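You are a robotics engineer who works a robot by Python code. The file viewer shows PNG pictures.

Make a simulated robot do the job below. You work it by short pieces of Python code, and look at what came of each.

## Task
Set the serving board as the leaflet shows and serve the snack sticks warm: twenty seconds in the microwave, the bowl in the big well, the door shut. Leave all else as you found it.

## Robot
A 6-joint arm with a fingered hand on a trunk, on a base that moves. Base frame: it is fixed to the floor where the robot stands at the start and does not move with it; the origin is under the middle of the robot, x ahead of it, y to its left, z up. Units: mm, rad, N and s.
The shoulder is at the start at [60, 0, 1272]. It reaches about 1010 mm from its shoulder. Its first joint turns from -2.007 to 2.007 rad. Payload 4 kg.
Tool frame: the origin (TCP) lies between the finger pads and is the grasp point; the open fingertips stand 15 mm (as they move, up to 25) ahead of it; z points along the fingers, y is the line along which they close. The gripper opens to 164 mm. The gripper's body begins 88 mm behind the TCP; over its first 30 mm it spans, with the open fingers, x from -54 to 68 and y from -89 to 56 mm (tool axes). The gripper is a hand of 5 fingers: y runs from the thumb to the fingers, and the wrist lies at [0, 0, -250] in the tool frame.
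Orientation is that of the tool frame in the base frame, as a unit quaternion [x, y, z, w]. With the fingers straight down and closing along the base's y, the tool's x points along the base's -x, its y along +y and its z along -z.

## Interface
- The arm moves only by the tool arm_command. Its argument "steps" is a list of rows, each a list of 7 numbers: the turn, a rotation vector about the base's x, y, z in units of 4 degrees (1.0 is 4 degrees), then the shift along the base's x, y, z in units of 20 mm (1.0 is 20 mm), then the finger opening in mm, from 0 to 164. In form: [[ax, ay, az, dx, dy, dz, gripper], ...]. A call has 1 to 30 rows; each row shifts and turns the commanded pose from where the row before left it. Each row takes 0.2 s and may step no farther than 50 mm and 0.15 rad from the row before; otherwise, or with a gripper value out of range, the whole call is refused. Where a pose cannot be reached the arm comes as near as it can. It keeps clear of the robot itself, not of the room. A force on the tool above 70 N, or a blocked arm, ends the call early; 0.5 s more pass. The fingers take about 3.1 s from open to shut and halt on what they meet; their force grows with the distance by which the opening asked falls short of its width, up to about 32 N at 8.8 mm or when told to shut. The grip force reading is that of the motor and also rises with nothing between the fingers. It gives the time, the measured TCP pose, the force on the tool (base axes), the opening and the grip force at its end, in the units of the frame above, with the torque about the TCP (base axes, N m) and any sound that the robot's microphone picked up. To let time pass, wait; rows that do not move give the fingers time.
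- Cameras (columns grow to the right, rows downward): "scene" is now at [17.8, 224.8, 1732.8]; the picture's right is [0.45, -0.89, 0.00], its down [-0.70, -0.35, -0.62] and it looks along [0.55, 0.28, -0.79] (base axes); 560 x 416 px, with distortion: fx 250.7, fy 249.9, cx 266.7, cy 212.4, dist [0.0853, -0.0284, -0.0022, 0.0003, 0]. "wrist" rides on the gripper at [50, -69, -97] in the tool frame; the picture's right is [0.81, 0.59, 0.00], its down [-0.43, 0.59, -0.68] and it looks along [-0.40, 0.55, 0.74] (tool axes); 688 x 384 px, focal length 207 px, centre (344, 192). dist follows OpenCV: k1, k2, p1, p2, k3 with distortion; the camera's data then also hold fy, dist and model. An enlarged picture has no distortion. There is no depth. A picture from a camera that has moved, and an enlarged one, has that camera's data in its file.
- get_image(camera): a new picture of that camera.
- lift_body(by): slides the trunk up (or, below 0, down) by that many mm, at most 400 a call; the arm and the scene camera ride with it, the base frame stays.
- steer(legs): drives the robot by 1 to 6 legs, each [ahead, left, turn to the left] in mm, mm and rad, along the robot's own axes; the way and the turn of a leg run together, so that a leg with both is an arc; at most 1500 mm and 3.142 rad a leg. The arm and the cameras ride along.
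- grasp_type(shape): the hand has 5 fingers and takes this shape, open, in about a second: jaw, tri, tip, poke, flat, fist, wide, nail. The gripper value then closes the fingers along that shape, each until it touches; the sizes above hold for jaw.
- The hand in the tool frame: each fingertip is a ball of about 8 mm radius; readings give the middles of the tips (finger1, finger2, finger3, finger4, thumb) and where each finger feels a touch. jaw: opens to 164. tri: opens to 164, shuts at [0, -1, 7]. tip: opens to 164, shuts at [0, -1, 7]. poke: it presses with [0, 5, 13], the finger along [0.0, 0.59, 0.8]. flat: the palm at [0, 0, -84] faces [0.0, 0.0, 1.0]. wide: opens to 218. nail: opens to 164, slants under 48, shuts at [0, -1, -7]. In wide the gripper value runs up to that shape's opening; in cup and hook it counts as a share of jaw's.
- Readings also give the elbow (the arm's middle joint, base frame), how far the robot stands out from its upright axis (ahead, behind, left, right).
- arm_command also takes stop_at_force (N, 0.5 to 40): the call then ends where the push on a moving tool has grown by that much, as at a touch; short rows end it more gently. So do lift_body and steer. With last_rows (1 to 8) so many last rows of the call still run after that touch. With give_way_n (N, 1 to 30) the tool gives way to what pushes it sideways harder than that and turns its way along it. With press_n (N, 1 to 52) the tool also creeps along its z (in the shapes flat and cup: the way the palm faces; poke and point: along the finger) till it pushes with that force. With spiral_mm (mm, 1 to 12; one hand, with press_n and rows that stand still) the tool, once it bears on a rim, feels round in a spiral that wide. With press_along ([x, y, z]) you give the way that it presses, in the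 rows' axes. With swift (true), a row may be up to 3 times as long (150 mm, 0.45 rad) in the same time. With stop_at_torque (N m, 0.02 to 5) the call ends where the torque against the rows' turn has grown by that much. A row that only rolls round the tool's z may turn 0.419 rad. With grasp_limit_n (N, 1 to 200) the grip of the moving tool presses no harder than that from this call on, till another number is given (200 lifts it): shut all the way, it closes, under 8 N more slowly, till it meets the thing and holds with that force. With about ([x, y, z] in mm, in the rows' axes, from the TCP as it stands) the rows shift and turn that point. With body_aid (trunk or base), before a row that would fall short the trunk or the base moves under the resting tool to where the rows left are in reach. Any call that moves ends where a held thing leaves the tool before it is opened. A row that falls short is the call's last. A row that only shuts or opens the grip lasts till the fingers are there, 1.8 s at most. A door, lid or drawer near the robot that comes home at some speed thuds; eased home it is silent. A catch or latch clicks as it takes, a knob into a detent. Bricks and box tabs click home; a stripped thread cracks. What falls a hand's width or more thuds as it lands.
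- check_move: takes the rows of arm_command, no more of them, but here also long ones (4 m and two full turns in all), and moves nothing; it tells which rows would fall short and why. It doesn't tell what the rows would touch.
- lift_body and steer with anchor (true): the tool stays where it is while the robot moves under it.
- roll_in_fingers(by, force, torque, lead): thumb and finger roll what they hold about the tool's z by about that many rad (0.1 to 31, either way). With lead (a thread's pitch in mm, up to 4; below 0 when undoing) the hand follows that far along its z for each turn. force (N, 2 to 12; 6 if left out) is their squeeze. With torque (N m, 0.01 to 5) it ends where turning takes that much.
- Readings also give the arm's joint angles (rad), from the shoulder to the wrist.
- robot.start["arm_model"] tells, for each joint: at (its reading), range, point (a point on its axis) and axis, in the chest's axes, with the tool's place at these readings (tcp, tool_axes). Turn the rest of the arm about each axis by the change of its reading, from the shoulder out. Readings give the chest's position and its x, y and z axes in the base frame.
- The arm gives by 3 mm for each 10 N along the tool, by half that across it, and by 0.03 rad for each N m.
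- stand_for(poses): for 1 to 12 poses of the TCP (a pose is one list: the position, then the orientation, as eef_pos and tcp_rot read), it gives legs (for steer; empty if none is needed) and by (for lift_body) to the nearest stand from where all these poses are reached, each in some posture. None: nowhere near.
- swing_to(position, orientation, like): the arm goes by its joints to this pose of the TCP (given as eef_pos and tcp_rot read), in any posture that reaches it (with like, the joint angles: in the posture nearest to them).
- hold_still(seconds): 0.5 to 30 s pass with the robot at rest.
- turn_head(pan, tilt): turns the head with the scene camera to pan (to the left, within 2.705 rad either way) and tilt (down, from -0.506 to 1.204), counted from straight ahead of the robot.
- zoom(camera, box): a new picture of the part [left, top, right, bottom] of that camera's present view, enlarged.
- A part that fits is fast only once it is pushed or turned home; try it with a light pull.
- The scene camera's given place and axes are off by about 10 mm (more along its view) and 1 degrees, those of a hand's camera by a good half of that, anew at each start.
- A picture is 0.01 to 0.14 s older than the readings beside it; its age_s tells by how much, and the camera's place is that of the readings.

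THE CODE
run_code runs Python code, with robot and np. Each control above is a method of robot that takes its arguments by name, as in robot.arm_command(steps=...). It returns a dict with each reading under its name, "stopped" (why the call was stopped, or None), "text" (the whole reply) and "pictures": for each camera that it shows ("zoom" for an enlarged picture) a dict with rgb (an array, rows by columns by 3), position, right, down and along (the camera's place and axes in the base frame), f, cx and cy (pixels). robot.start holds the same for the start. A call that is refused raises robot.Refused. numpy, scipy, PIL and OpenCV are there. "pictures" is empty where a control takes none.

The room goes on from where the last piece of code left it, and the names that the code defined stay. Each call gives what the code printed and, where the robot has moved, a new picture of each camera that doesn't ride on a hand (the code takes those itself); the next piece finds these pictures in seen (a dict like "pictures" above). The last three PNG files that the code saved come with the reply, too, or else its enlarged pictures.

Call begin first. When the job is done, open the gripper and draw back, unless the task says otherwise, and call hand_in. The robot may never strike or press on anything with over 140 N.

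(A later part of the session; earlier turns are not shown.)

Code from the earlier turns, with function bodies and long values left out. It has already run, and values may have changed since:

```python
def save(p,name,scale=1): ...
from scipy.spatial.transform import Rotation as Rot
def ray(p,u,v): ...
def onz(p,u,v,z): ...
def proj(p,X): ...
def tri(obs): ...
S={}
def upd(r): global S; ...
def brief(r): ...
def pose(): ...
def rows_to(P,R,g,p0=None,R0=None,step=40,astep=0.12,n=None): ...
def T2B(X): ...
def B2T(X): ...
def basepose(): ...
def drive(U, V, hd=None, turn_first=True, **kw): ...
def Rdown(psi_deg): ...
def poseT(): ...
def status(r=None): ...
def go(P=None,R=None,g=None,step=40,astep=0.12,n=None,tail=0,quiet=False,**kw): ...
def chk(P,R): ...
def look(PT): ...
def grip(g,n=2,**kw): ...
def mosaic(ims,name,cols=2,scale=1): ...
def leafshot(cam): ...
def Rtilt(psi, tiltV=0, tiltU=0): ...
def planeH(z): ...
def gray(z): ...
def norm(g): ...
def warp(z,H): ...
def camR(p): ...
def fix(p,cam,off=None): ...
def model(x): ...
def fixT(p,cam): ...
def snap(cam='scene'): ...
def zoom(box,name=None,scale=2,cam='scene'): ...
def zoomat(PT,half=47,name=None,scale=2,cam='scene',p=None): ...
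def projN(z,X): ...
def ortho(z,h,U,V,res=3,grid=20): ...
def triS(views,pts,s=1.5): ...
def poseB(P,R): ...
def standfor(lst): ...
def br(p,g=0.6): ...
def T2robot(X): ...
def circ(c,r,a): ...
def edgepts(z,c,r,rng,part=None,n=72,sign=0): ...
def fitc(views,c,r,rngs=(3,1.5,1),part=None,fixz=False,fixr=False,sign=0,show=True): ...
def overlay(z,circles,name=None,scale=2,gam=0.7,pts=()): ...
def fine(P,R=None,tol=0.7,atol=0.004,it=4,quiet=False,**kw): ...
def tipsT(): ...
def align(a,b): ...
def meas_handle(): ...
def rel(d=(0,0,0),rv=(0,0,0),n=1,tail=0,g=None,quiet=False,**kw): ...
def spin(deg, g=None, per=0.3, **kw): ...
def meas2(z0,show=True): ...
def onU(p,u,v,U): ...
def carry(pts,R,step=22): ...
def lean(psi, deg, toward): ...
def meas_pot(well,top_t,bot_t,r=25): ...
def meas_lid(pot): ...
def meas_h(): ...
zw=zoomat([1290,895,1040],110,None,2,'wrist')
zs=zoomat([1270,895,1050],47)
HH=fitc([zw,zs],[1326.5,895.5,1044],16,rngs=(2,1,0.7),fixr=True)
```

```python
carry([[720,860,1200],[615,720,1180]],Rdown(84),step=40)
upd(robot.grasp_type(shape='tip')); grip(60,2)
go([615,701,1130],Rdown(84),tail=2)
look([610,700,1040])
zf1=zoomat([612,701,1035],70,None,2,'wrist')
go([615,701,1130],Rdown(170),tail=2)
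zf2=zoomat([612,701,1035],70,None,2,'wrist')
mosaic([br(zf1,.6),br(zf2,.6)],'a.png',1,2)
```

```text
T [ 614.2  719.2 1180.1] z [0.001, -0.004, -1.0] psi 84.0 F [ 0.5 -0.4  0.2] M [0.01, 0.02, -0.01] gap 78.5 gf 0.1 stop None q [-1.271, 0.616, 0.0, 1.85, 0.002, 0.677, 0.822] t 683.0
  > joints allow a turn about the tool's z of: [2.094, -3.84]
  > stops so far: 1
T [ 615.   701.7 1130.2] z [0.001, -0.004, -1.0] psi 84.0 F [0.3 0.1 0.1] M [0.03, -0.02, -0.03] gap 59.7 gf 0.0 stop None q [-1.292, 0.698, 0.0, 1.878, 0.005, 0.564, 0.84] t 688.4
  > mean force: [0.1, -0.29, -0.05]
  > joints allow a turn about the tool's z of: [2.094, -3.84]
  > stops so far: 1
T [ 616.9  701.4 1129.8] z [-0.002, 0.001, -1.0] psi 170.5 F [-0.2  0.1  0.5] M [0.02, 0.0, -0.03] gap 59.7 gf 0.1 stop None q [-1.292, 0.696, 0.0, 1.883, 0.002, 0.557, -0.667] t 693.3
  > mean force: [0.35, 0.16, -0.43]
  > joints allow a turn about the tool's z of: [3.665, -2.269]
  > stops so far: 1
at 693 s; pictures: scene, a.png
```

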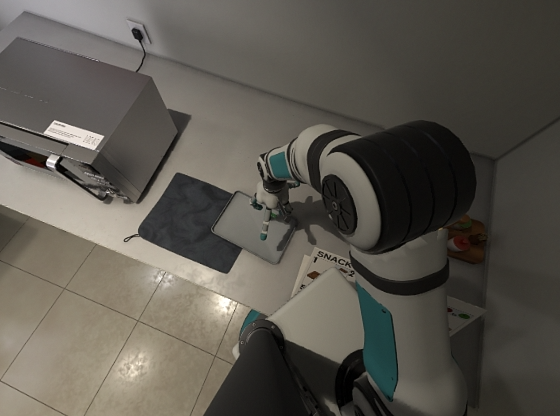

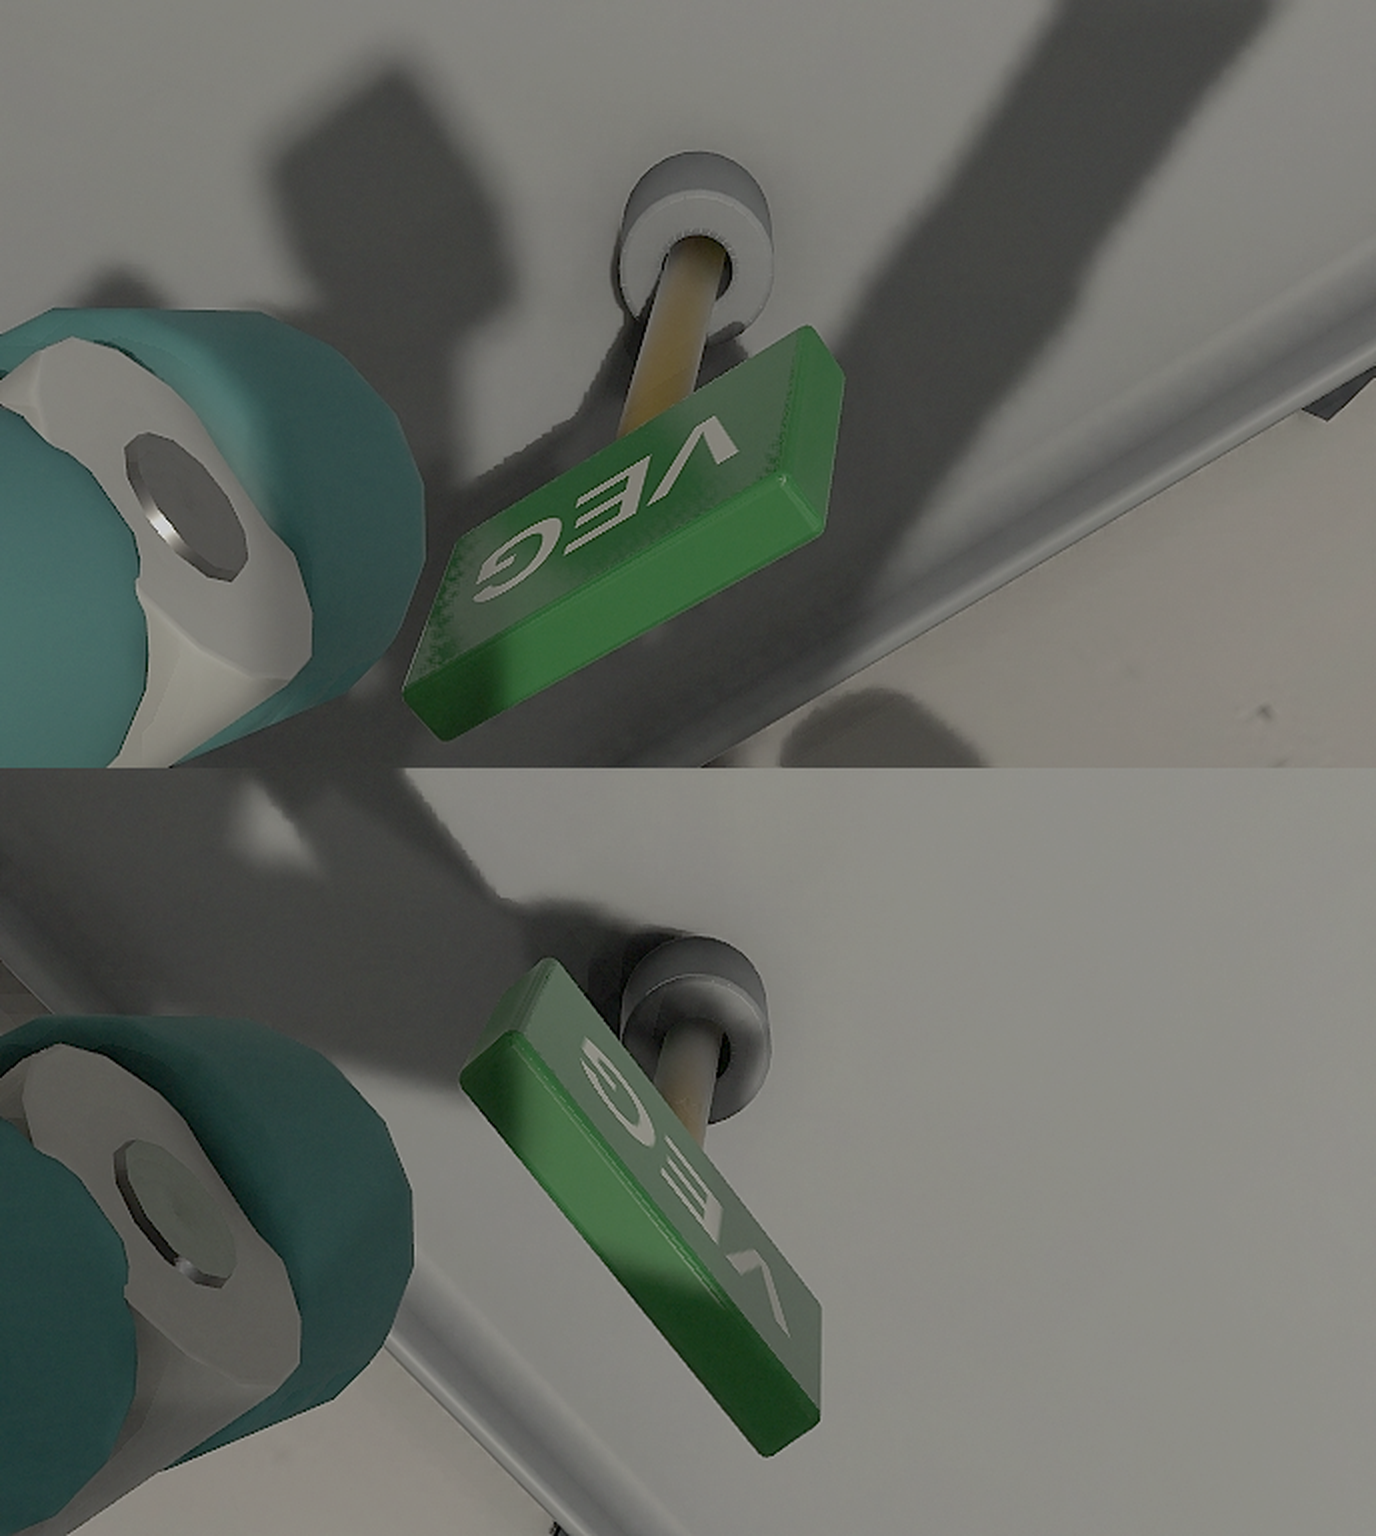

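```python
FP={}
for nm,pp in dict(tFL=[(783,475),(822,650)],tBL=[(826,531),(766,691)],tFR=[(401,691),(513,261)],tBR=[(443,744),(457,311)],bFL=[(807,323),(823,535)],bFR=[(462,533),(551,187)],stand=[(697,266),(695,281)]).items():
    X,e=triS([zf1,zf2],pp,2); FP[nm]=X; print(nm,X,e)
top=(FP['tFL']+FP['tBL']+FP['tFR']+FP['tBR'])/4
axf=top-FP['stand']; print(np.linalg.norm(axf)); axf/=np.linalg.norm(axf)
wdir=FP['tFR']+FP['tBR']-FP['tFL']-FP['tBL']; wdir-=axf*(wdir@axf); wdir/=np.linalg.norm(wdir)
print(top,axf*100,wdir*100)
zt=-axf; xt=-wdir; yt=np.cross(zt,xt)
Rf=Rot.from_matrix(np.c_[xt,yt,zt]); print(yt*100)
Pf=top-axf*6
go(Pf+axf*40,Rf,g=30); fine(Pf+axf*40,Rf,it=2)
r=go(Pf,Rf,step=8,stop_at_force=3); fine(Pf,Rf,it=2)
p,R=poseT(); print(R.inv().apply(top-p)); print(S['fingertips'])
z=zoomat(Pf-[0,0,20],90,None,2,'wrist'); overlay(z,[],'a.png',gam=0.55,pts=list(tipsT())+list(FP.values()));
```

```text
tFL [ 601.1  697.9 1074.6] [0.3, 0.3]
tBL [ 601.4  703.8 1074.5] [0.2, 0.2]
tFR [ 639.5  694.2 1067.6] [0.2, 0.2]
tBR [ 640.1  699.9 1068.4] [0.3, 0.3]
bFL [ 597.4  698.6 1049.3] [0.4, 0.4]
bFR [ 635.5  695.2 1041.9] [0.2, 0.2]
stand [ 610.3  700.9 1007.4] [0.2, 0.2]
64.68326500041998
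[ 620.5  698.9 1071.2] [15.8 -3.1 98.7] [ 98.2  -9.7 -16. ]
[10.1 99.5  1.5]
T [ 625.3  699.  1105.2] z [-0.16, 0.033, -0.987] psi 83.9 F [-0.  -0.6 -0.6] M [-0.0, -0.01, -0.01] gap 29.9 gf 0.1 stop None q [-1.23, 0.696, 0.0, 2.005, 0.326, 0.326, 0.48] t 696.5
  > joints allow a turn about the tool's z of: [2.443, -3.491]
  > stops so far: 1
T [ 626.3  699.  1105.4] z [-0.158, 0.033, -0.987] psi 84.5 F [ 0.3  0.3 -0.4] M [0.03, -0.04, 0.02] gap 29.9 gf 0.0 stop None q [-1.229, 0.696, 0.0, 2.004, 0.326, 0.33, 0.466] t 697.4
  > joints allow a turn about the tool's z of: [2.443, -3.491]
  > stops so far: 1
T [ 618.9  697.9 1064.5] z [-0.158, 0.033, -0.987] psi 84.5 F [ 0.8  0.3 -0.6] M [-0.0, 0.02, -0.04] gap 29.9 gf 0.1 stop None q [-1.243, 0.805, 0.0, 1.953, 0.386, 0.274, 0.419] t 699.5
  > joints allow a turn about the tool's z of: [2.618, -3.491]
  > stops so far: 1
T [ 618.7  699.7 1065.8] z [-0.157, 0.031, -0.987] psi 84.0 F [0.2 0.2 0.7] M [-0.0, -0.01, -0.01] gap 29.9 gf 0.0 stop None q [-1.239, 0.805, 0.0, 1.951, 0.377, 0.279, 0.433] t 700.6
  > joints allow a turn about the tool's z of: [2.618, -3.316]
  > stops so far: 1
[-1.  -0.5 -5.7]
[[112.9, -35.8, -10.6], [13.1, 18.6, 6.7], [-14.9, 17.7, 6.6], [-110.7, -35.4, -8.7], [0.7, -23.3, 6.7]]
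at 701 s; pictures: scene, a.png
```

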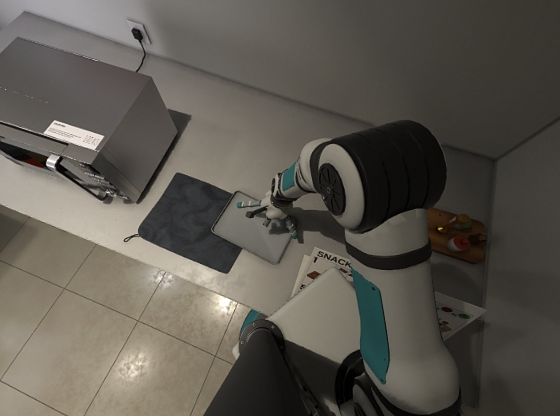

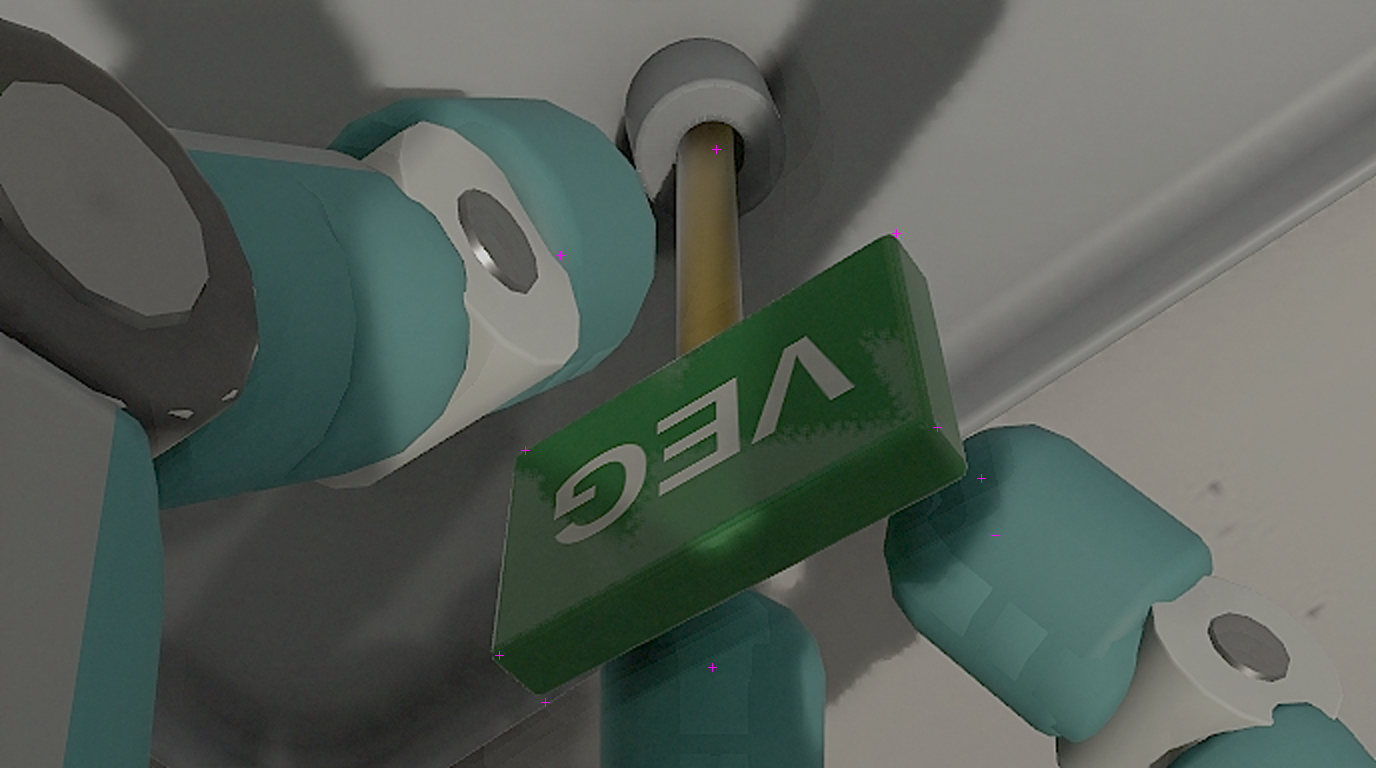

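```python
grip(16,1); grip(0,3,grasp_limit_n=8); status(); print(S['fingertips'])
z1=zoomat(Pf-[0,0,20],90,None,2,'wrist')
r=rel(axf*24,n=8,stop_at_force=6)
z2=zoomat(poseT()[0]-[0,0,20],90,None,2,'wrist')
mosaic([br(z1,.6),br(z2,.6)],'a.png',1,2)
```

```text
T [ 618.7  699.6 1065.8] z [-0.157, 0.031, -0.987] psi 84.0 F [-0.3 -0.2 -0.3] M [0.01, -0.0, -0.04] gap 3.5 gf 7.5 stop None q [-1.239, 0.805, 0.0, 1.951, 0.375, 0.279, 0.433] t 704.0
  > mean force: [0.03, 0.01, 0.21]
  > touch: [-, [4.3, 5.5, 6.6], [-4.4, 4.1, 6.6], -, [0.4, -3.8, 6.6]]
  > joints allow a turn about the tool's z of: [2.618, -3.316]
  > stops so far: 1
[[100.4, -33.1, 0.3], [6.8, 8.8, 6.7], [-6.3, 8.1, 6.8], [-98.9, -32.4, 0.0], [0.9, -8.4, 7.0]]
T [ 624.7  698.7 1089. ] z [-0.157, 0.031, -0.987] psi 84.0 F [0.3 0.2 0. ] M [-0.03, -0.01, -0.04] gap 3.5 gf 8.2 stop None q [-1.234, 0.74, 0.0, 1.983, 0.342, 0.309, 0.463] t 706.0
  > touch: [-, [4.6, 4.7, 7.9], [-4.1, 4.4, 7.3], -, [0.3, -3.8, 6.7]]
  > joints allow a turn about the tool's z of: [2.618, -3.491]
  > stops so far: 1
at 706 s; pictures: scene, a.png
```

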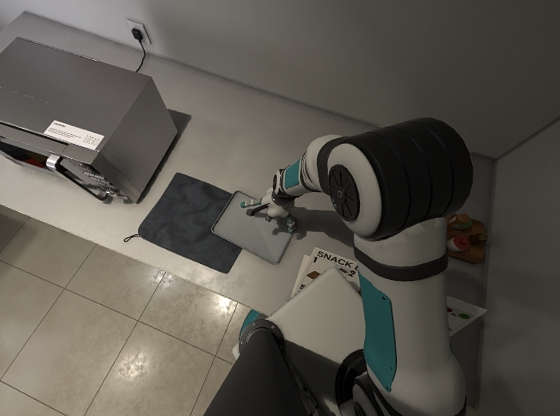

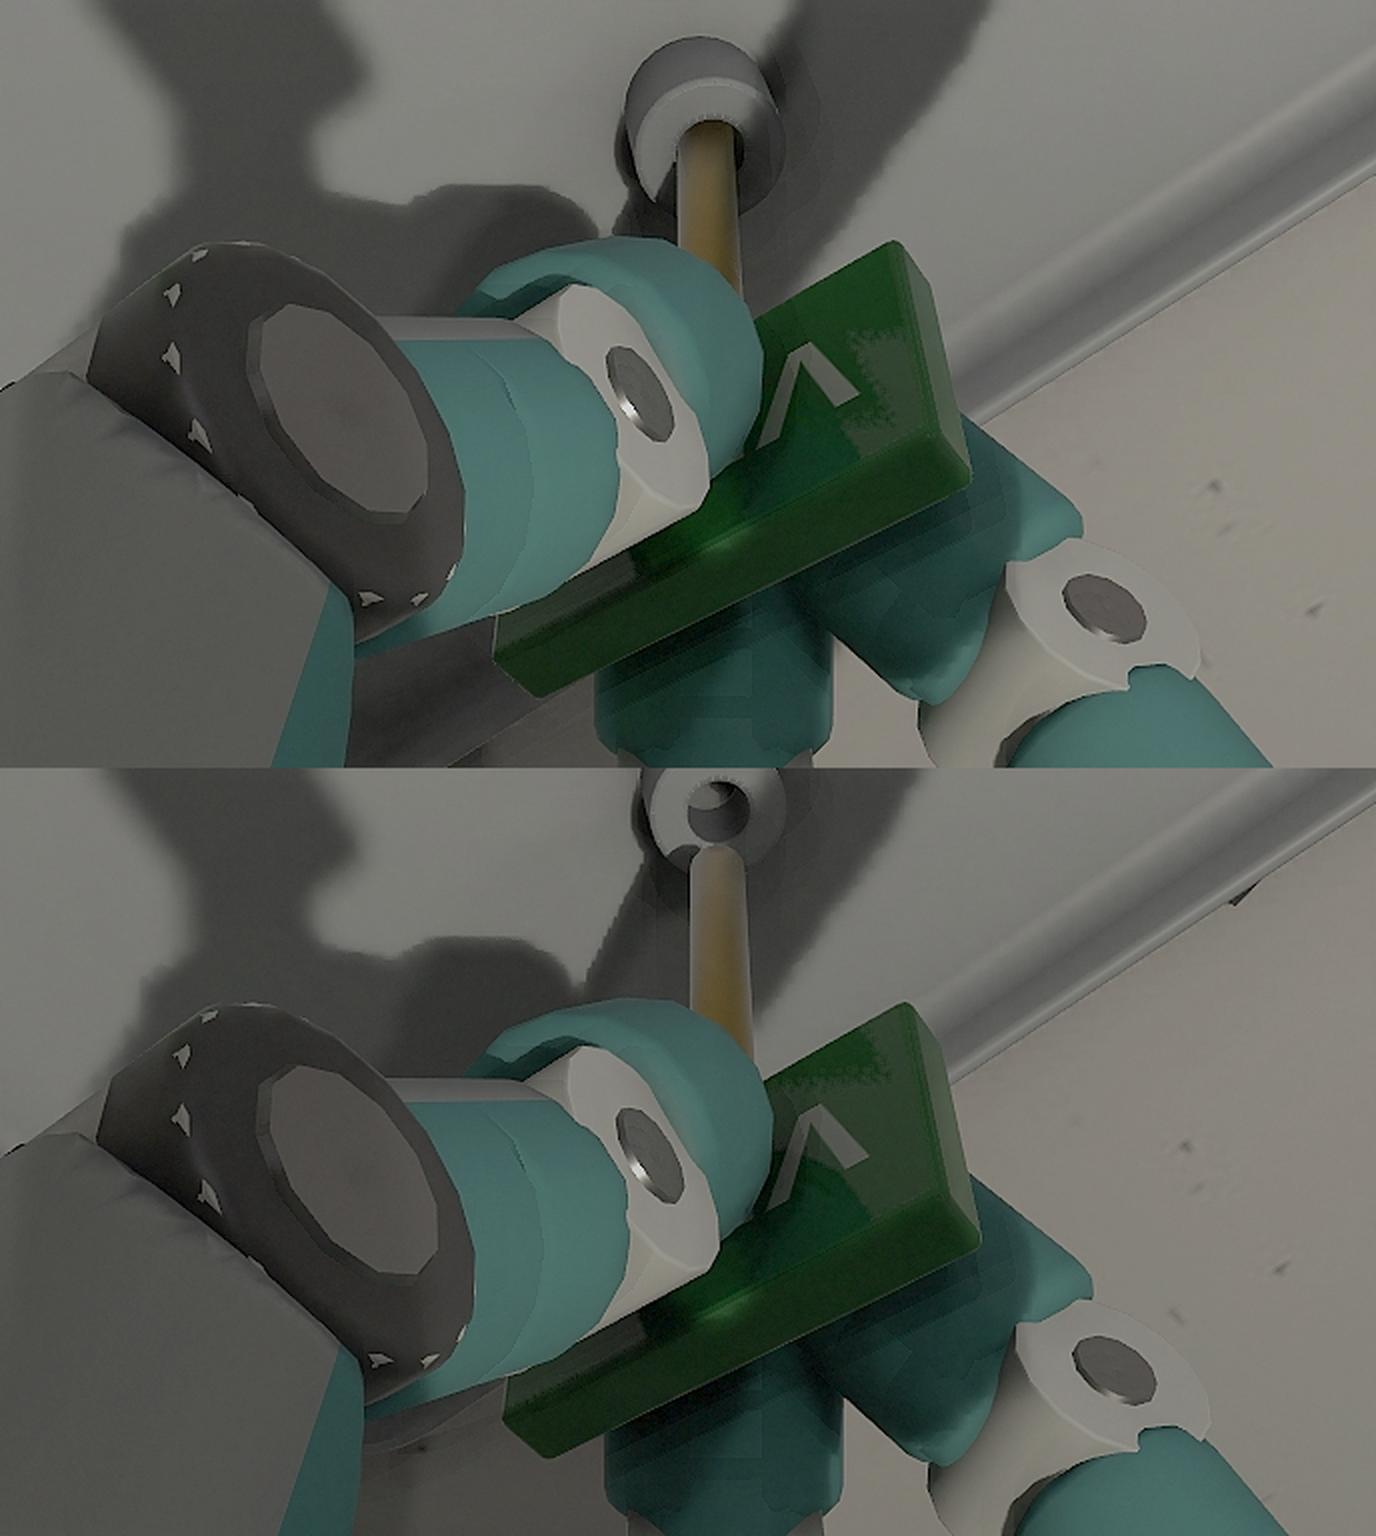

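```python
rel([0,0,60],n=4,quiet=True)
carry([[640,760,1230],[760,900,1230],[1180,955,1230]],Rdown(84),step=28)
look([1205,950,1040])
spin(-172,per=0.2,tail=1)
HO=np.array([1205.3,950.5,1012.5])
go([1205.3,952,1160],Rdown(-88),step=12,stop_at_force=3)
go([1205.3,951,1105],Rdown(-88),step=12,stop_at_force=3,tail=1)
p,R=poseT()
zw=zoomat(HO+[0,0,25],60,None,2,'wrist'); zs=zoomat(HO+[0,0,40],47)
tipP=p+R.apply([-0.5,0.5,69])
mosaic([overlay(zw,[],gam=0.5,pts=[HO,tipP]),overlay(zs,[],pts=[HO,tipP])],'a.png',1)
```

```text
T [1179.6  957.1 1225.4] z [-0.003, 0.003, -1.0] psi 84.1 F [ 0.7  0.2 -0.4] M [0.01, -0.01, 0.03] gap 4.1 gf 7.8 stop None q [-0.213, 0.885, 0.0, 1.222, 0.005, 1.031, -0.239] t 713.6
  > touch: [-, [3.9, 4.7, 7.1], [-4.2, 4.6, 7.7], -, [-0.5, -3.9, 7.4]]
  > joints allow a turn about the tool's z of: [3.142, -2.618]
  > stops so far: 1
T [1181.6  956.8 1226. ] z [-0.001, 0.004, -1.0] psi -87.9 F [ 0.6 -0.3  0.3] M [0.02, -0.03, 0.02] gap 3.8 gf 8.1 stop None q [-0.209, 0.885, 0.0, 1.222, 0.003, 1.03, 2.759] t 719.1
  > touch: [-, [3.6, 5.0, 6.9], [-4.0, 5.2, 5.9], -, [0.0, -4.6, 6.9]]
  > joints allow a turn about the tool's z of: [0.175, -5.76]
  > stops so far: 1
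T [1204.6  952.1 1160. ] z [-0.002, 0.006, -1.0] psi -87.6 F [-0.4 -0.2 -0.7] M [-0.01, -0.01, 0.01] gap 4.0 gf 7.9 stop None q [-0.176, 0.995, 0.0, 1.197, 0.005, 0.944, 2.723] t 722.3
  > touch: [-, [3.9, 5.1, 6.8], [-4.2, 4.2, 6.2], -, [-0.5, -4.4, 6.2]]
  > joints allow a turn about the tool's z of: [0.175, -5.76]
  > stops so far: 1
T [1206.7  951.9 1106.3] z [0.006, -0.006, -1.0] psi -88.2 F [-0.5 -0.1 -0.4] M [-0.03, 0.0, 0.03] gap 4.0 gf 8.4 stop None q [-0.178, 1.098, 0.0, 1.155, -0.009, 0.888, 2.74] t 725.1
  > touch: [-, [4.0, 4.4, 7.4], [-3.9, 4.4, 7.0], -, [-0.2, -3.6, 6.2]]
  > joints allow a turn about the tool's z of: [0.175, -5.76]
  > stops so far: 1
at 725 s; pictures: scene, a.png
```

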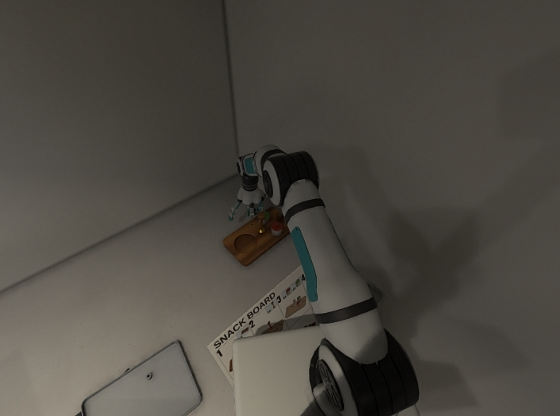

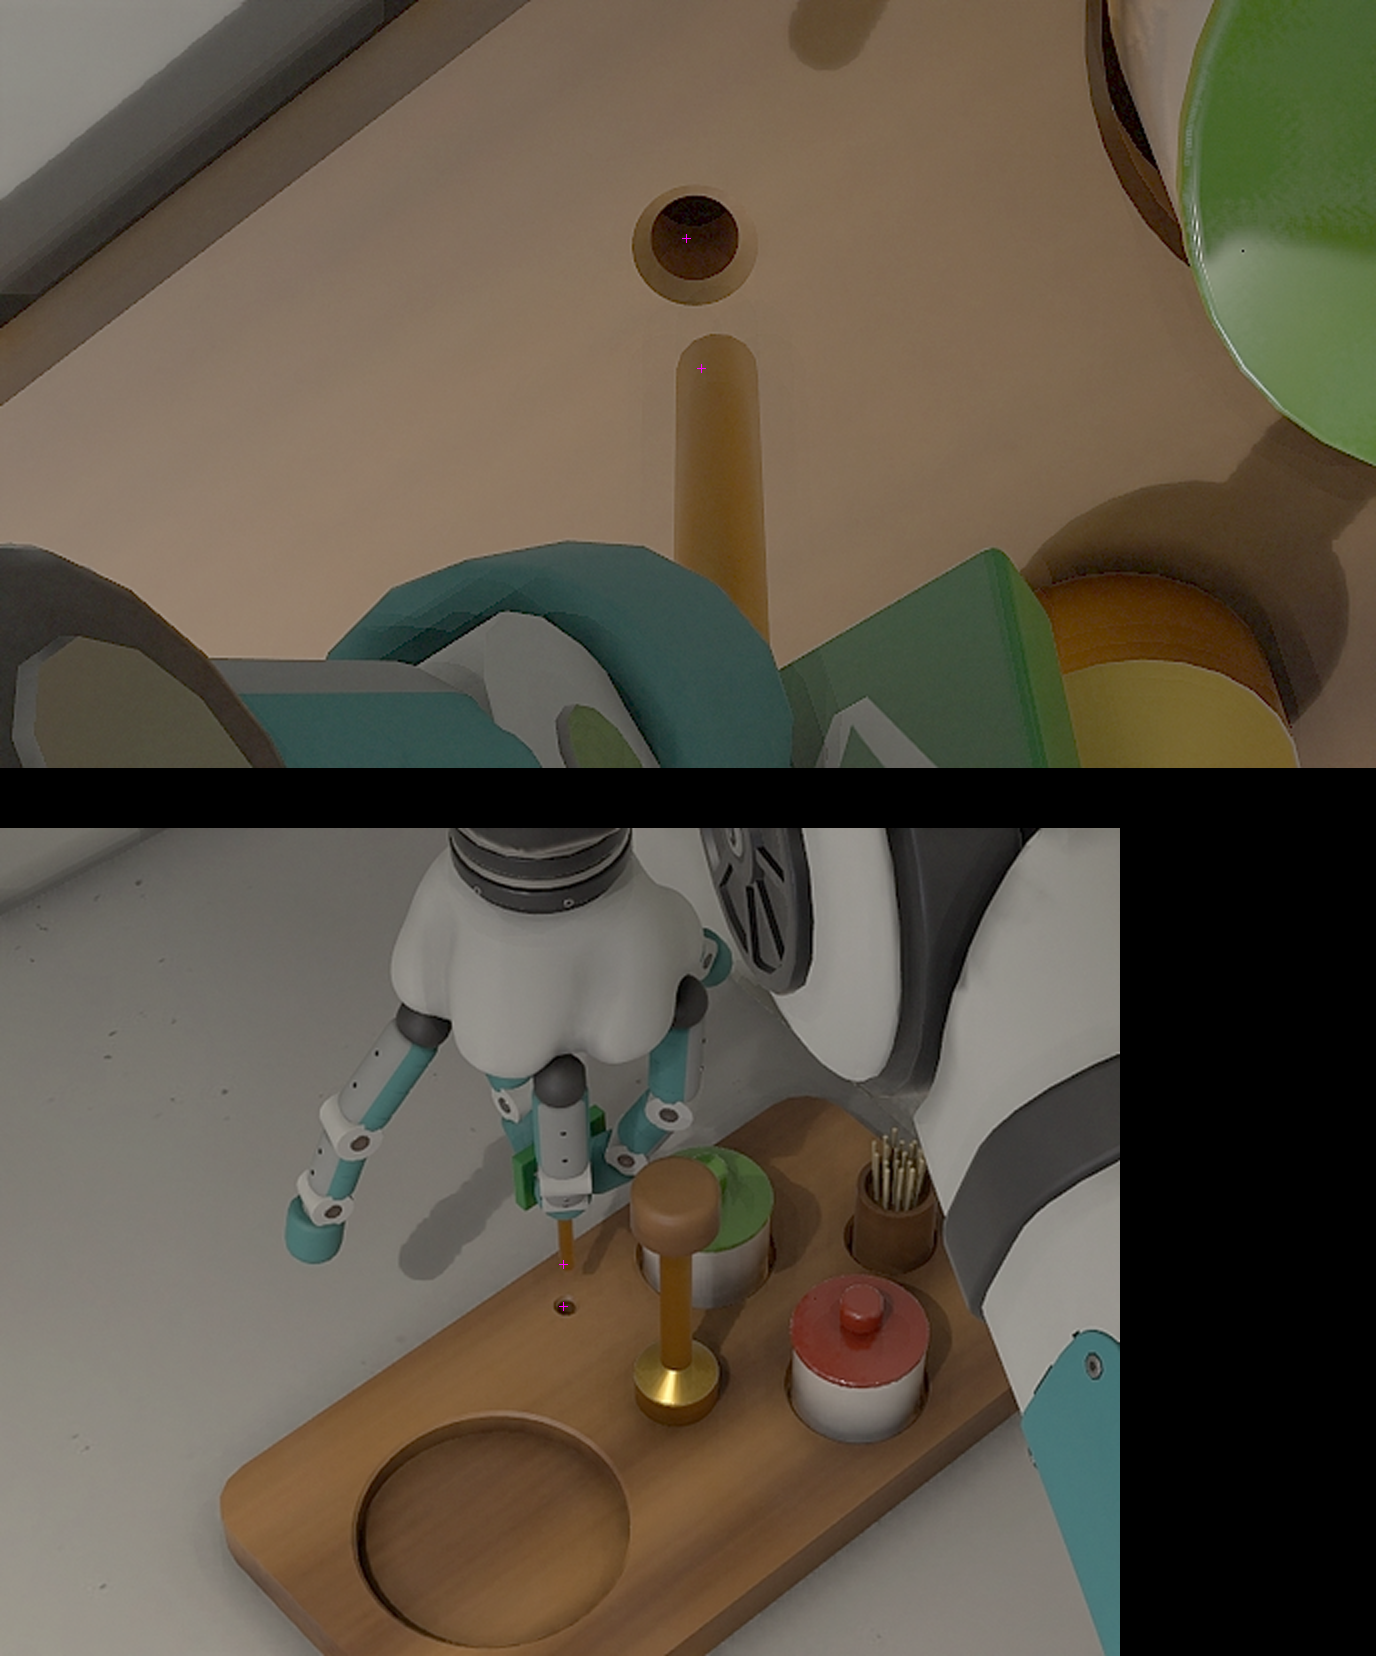

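```python
Hh,e1=triS([zw,zs],[(695,245),(565,477)],2); Tp,e2=triS([zw,zs],[(717,367),(568,439)],2)
print(Hh,e1,Tp,e2); p,R=poseT(); tip_t=R.inv().apply(Tp-p); print(tip_t)
d=Hh-Tp
rel([d[0],d[1],d[2]+12],n=3,tail=1)
rel([0,0,-6],n=3,tail=1)
p,R=poseT()
zw=zoomat(HO+[0,0,15],57,None,2,'wrist'); zs=zoomat(HO+[0,0,20],47)
tipP=p+R.apply(tip_t); print(tipP)
mosaic([overlay(zw,[(tipP,3),(Hh,5)],gam=0.5),overlay(zs,[],scale=5)[800:1300,1100:1700]],'a.png',1)
```

```text
[1205.9  949.9 1013.3] [0.1, 0.1] [1207.7  949.6 1035.9] [0.3, 0.3]
[ 0.4  1.9 70.4]
T [1205.7  951.9 1094.1] z [0.006, -0.006, -1.0] psi -88.2 F [ 0.1 -0.4 -0.1] M [0.01, -0.03, -0.01] gap 4.0 gf 7.5 stop None q [-0.178, 1.119, 0.0, 1.148, -0.009, 0.876, 2.742] t 725.9
  > touch: [-, [3.7, 5.3, 7.2], [-3.2, 4.3, 5.0], -, [0.1, -3.6, 5.3]]
  > joints allow a turn about the tool's z of: [0.175, -5.76]
  > stops so far: 1
T [1205.7  950.9 1090.7] z [0.006, -0.006, -1.0] psi -88.2 F [-0.2 -0.5 -0.9] M [0.0, 0.01, 0.0] gap 4.3 gf 7.8 stop None q [-0.18, 1.127, 0.0, 1.147, -0.009, 0.867, 2.742] t 726.9
  > touch: [-, [4.8, 4.3, 7.2], [-4.3, 4.5, 7.4], -, [0.6, -3.4, 6.0]]
  > joints allow a turn about the tool's z of: [0.175, -5.76]
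  > stops so far: 1
[1206.6  948.6 1020.3]
at 727 s; pictures: scene, a.png
```

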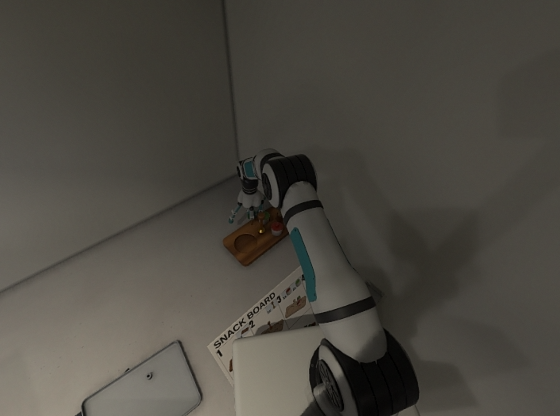

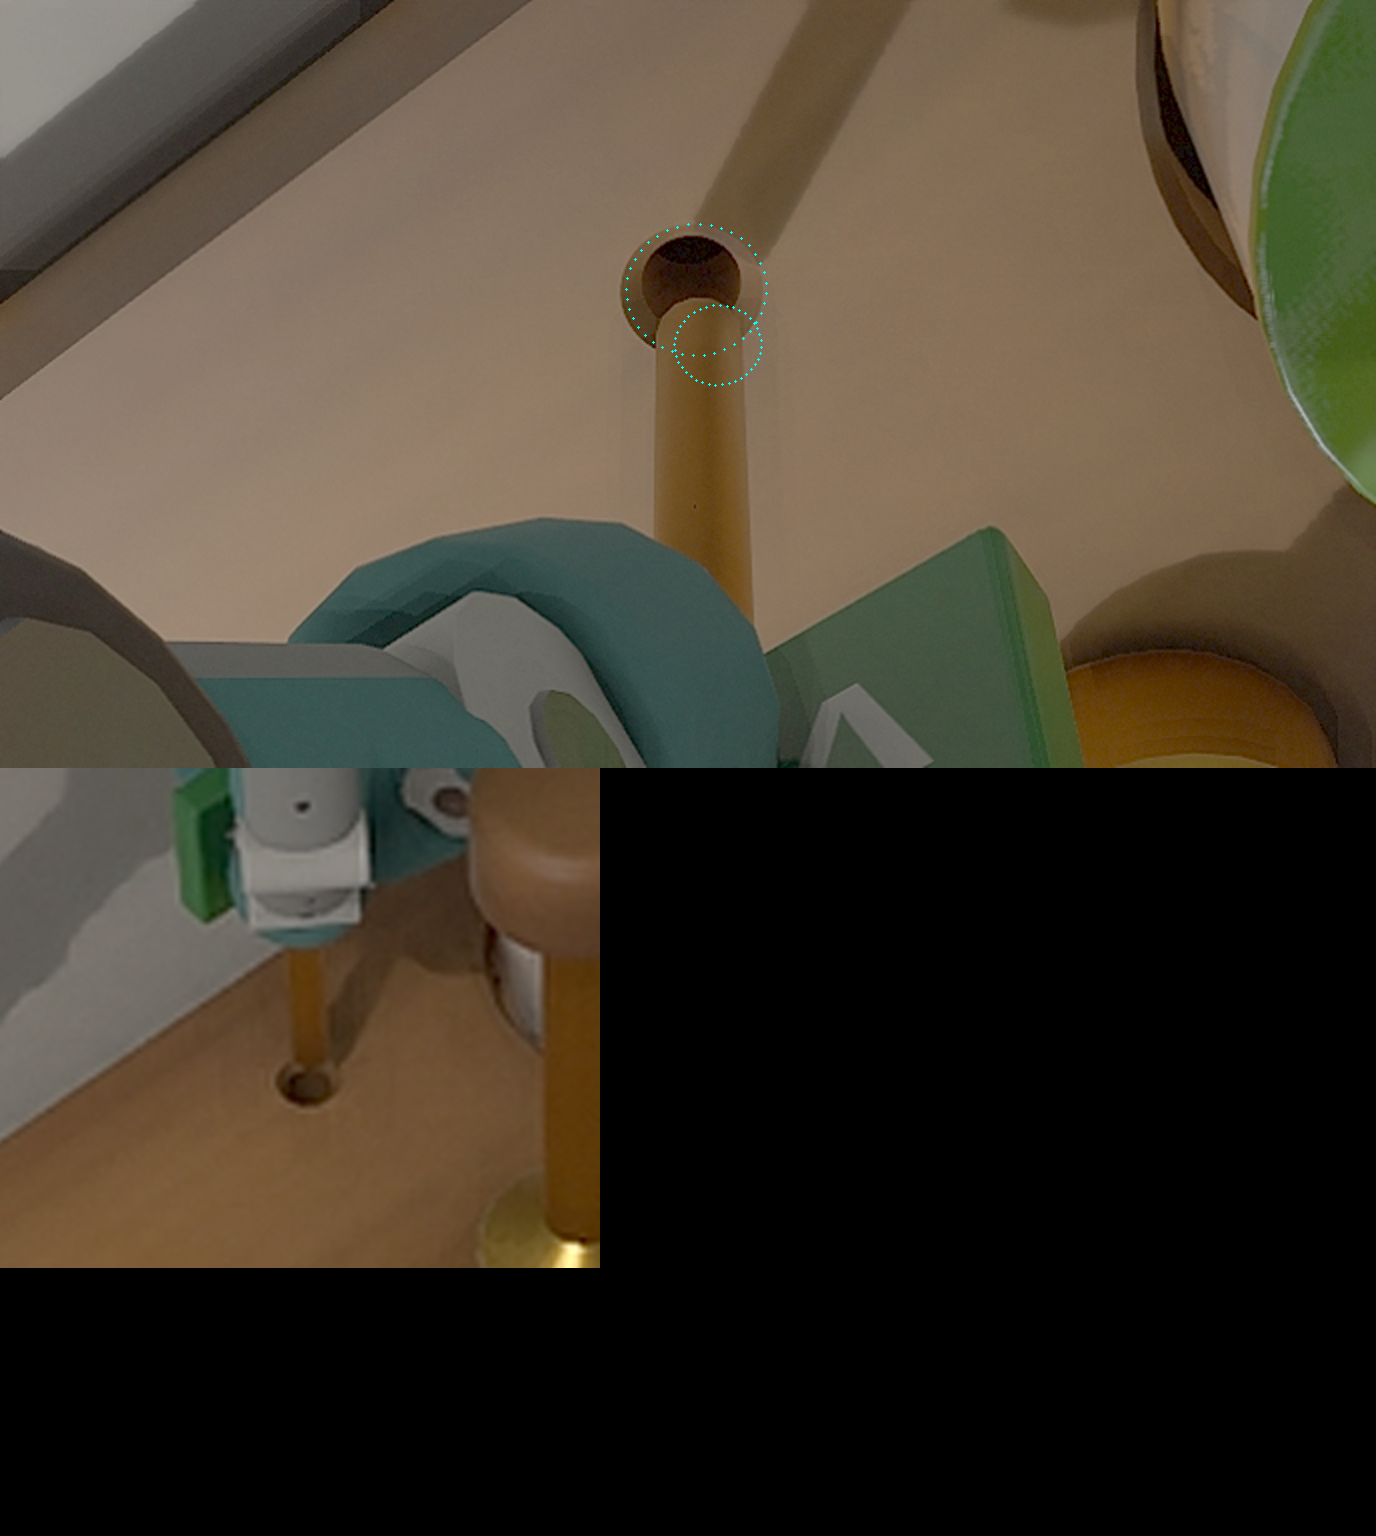

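```python
rel([-0.5,0.4,-2],n=1,quiet=True)
r=rel([0,0,-26],n=20,stop_at_force=4)
p,R=poseT(); print('tip',p+R.apply(tip_t))
zw=zoomat(HO+[0,0,25],80,None,2,'wrist'); zs=zoomat(HO+[0,0,30],47)
mosaic([overlay(zw,[],gam=0.5),overlay(zs,[])],'a.png',1)
```

```text
T [1204.7  952.5 1072.7] z [0.006, -0.006, -1.0] psi -88.2 F [ 0.1 -0.7  1.3] M [0.02, -0.01, 0.01] gap 4.3 gf 8.6 stop stopped in row 16: the force on the tool changed by as much as was asked; the commanded pose now lies on the row's line, as far along as the tool got q [-0.18, 1.166, 0.0, 1.122, -0.009, 0.853, 2.742] t 731.1
  > touch: [-, [3.7, 5.2, 7.0], [-4.0, 4.6, 5.8], -, [-0.2, -3.2, 5.8]]
  > joints allow a turn about the tool's z of: [0.175, -5.76]
  > stops so far: 1
  > stopped in row 16: the force on the tool changed by as much as was asked; the commanded pose now lies on the row's line, as far along as the tool got
tip [1205.6  950.2 1002.3]
at 731 s; pictures: scene, a.png
```

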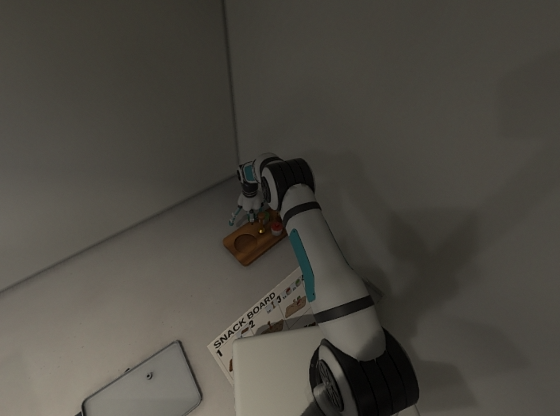

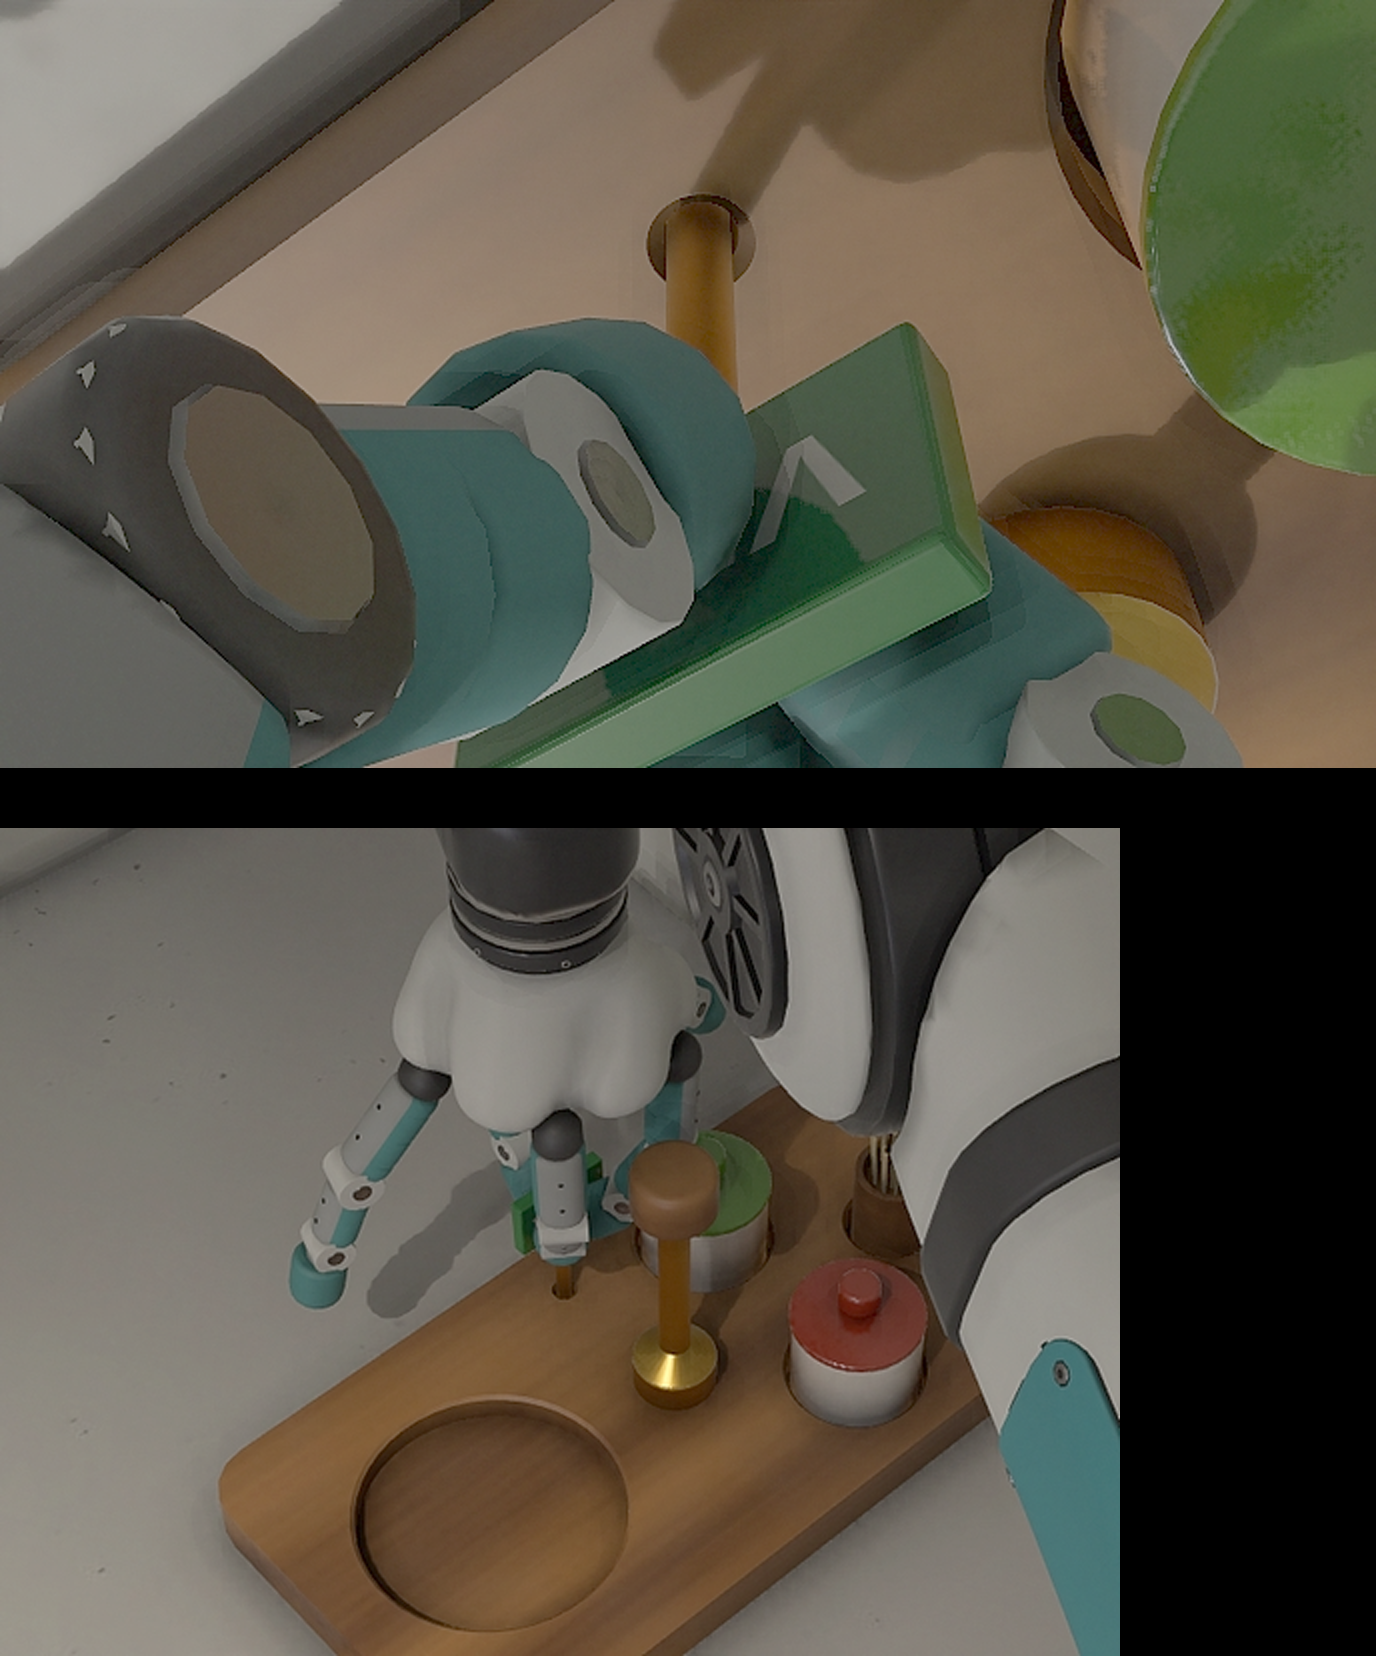

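```python
r=rel([0,0,-6],n=6,stop_at_force=8)
p,R=poseT(); print('tip',p+R.apply(tip_t))
rel([0,0,0.5],quiet=True)
grip(14,2); grip(24,2); status()
rel([0,0,40],n=5,stop_at_force=4,quiet=True); rel([0,0,110],n=6,quiet=True)
go([1180,930,1230],Rdown(0),g=120); go([1215,890,1240],Rdown(149),g=120,tail=1)
zw=zoomat([1230,910,1040],160,None,2,'wrist'); zs=zoomat([1230,895,1050],47)
mosaic([overlay(zw,[],gam=0.55),overlay(zs,[])],'a.png',1)
```

```text
T [1205.4  952.7 1070.6] z [0.006, -0.006, -1.0] psi -88.2 F [0.8 0.2 2.9] M [-0.0, -0.03, 0.02] gap 4.7 gf 7.8 stop stopped in row 6: the force on the tool changed by as much as was asked; the commanded pose now lies on the row's line, as far along as the tool got q [-0.18, 1.171, 0.0, 1.115, -0.009, 0.855, 2.744] t 733.1
  > touch: [-, [3.9, 4.4, 7.6], [-4.5, 5.6, 7.4], -, [0.1, -3.9, 6.2]]
  > joints allow a turn about the tool's z of: [0.175, -5.76]
  > stops so far: 1
  > stopped in row 6: the force on the tool changed by as much as was asked; the commanded pose now lies on the row's line, as far along as the tool got
tip [1206.3  950.4 1000.2]
T [1204.   951.6 1070.2] z [0.006, -0.006, -1.0] psi -88.2 F [ 0.9  0.1 -0.1] M [-0.03, 0.02, 0.01] gap 23.6 gf 0.1 stop None q [-0.18, 1.168, 0.0, 1.124, -0.009, 0.852, 2.744] t 736.2
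  > mean force: [-0.1, -0.11, 0.36]
  > joints allow a turn about the tool's z of: [0.175, -5.76]
  > stops so far: 1
T [1179.8  931.5 1229.4] z [0.004, -0.006, -1.0] psi 0.3 F [0.6 0.8 0. ] M [0.01, 0.02, 0.01] gap 117.8 gf 0.0 stop None q [-0.204, 0.812, 0.0, 1.342, -0.007, 0.99, 1.22] t 742.7
  > joints allow a turn about the tool's z of: [1.745, -4.189]
  > stops so far: 1
T [1217.3  889.8 1241. ] z [0.002, -0.01, -1.0] psi 149.0 F [-0.2 -0.3  0.6] M [0.02, -0.03, 0.03] gap 118.0 gf 0.0 stop None q [-0.124, 0.733, 0.0, 1.45, -0.003, 0.963, -1.457] t 747.5
  > joints allow a turn about the tool's z of: [4.363, -1.571]
  > stops so far: 1
at 748 s; pictures: scene, a.png
```

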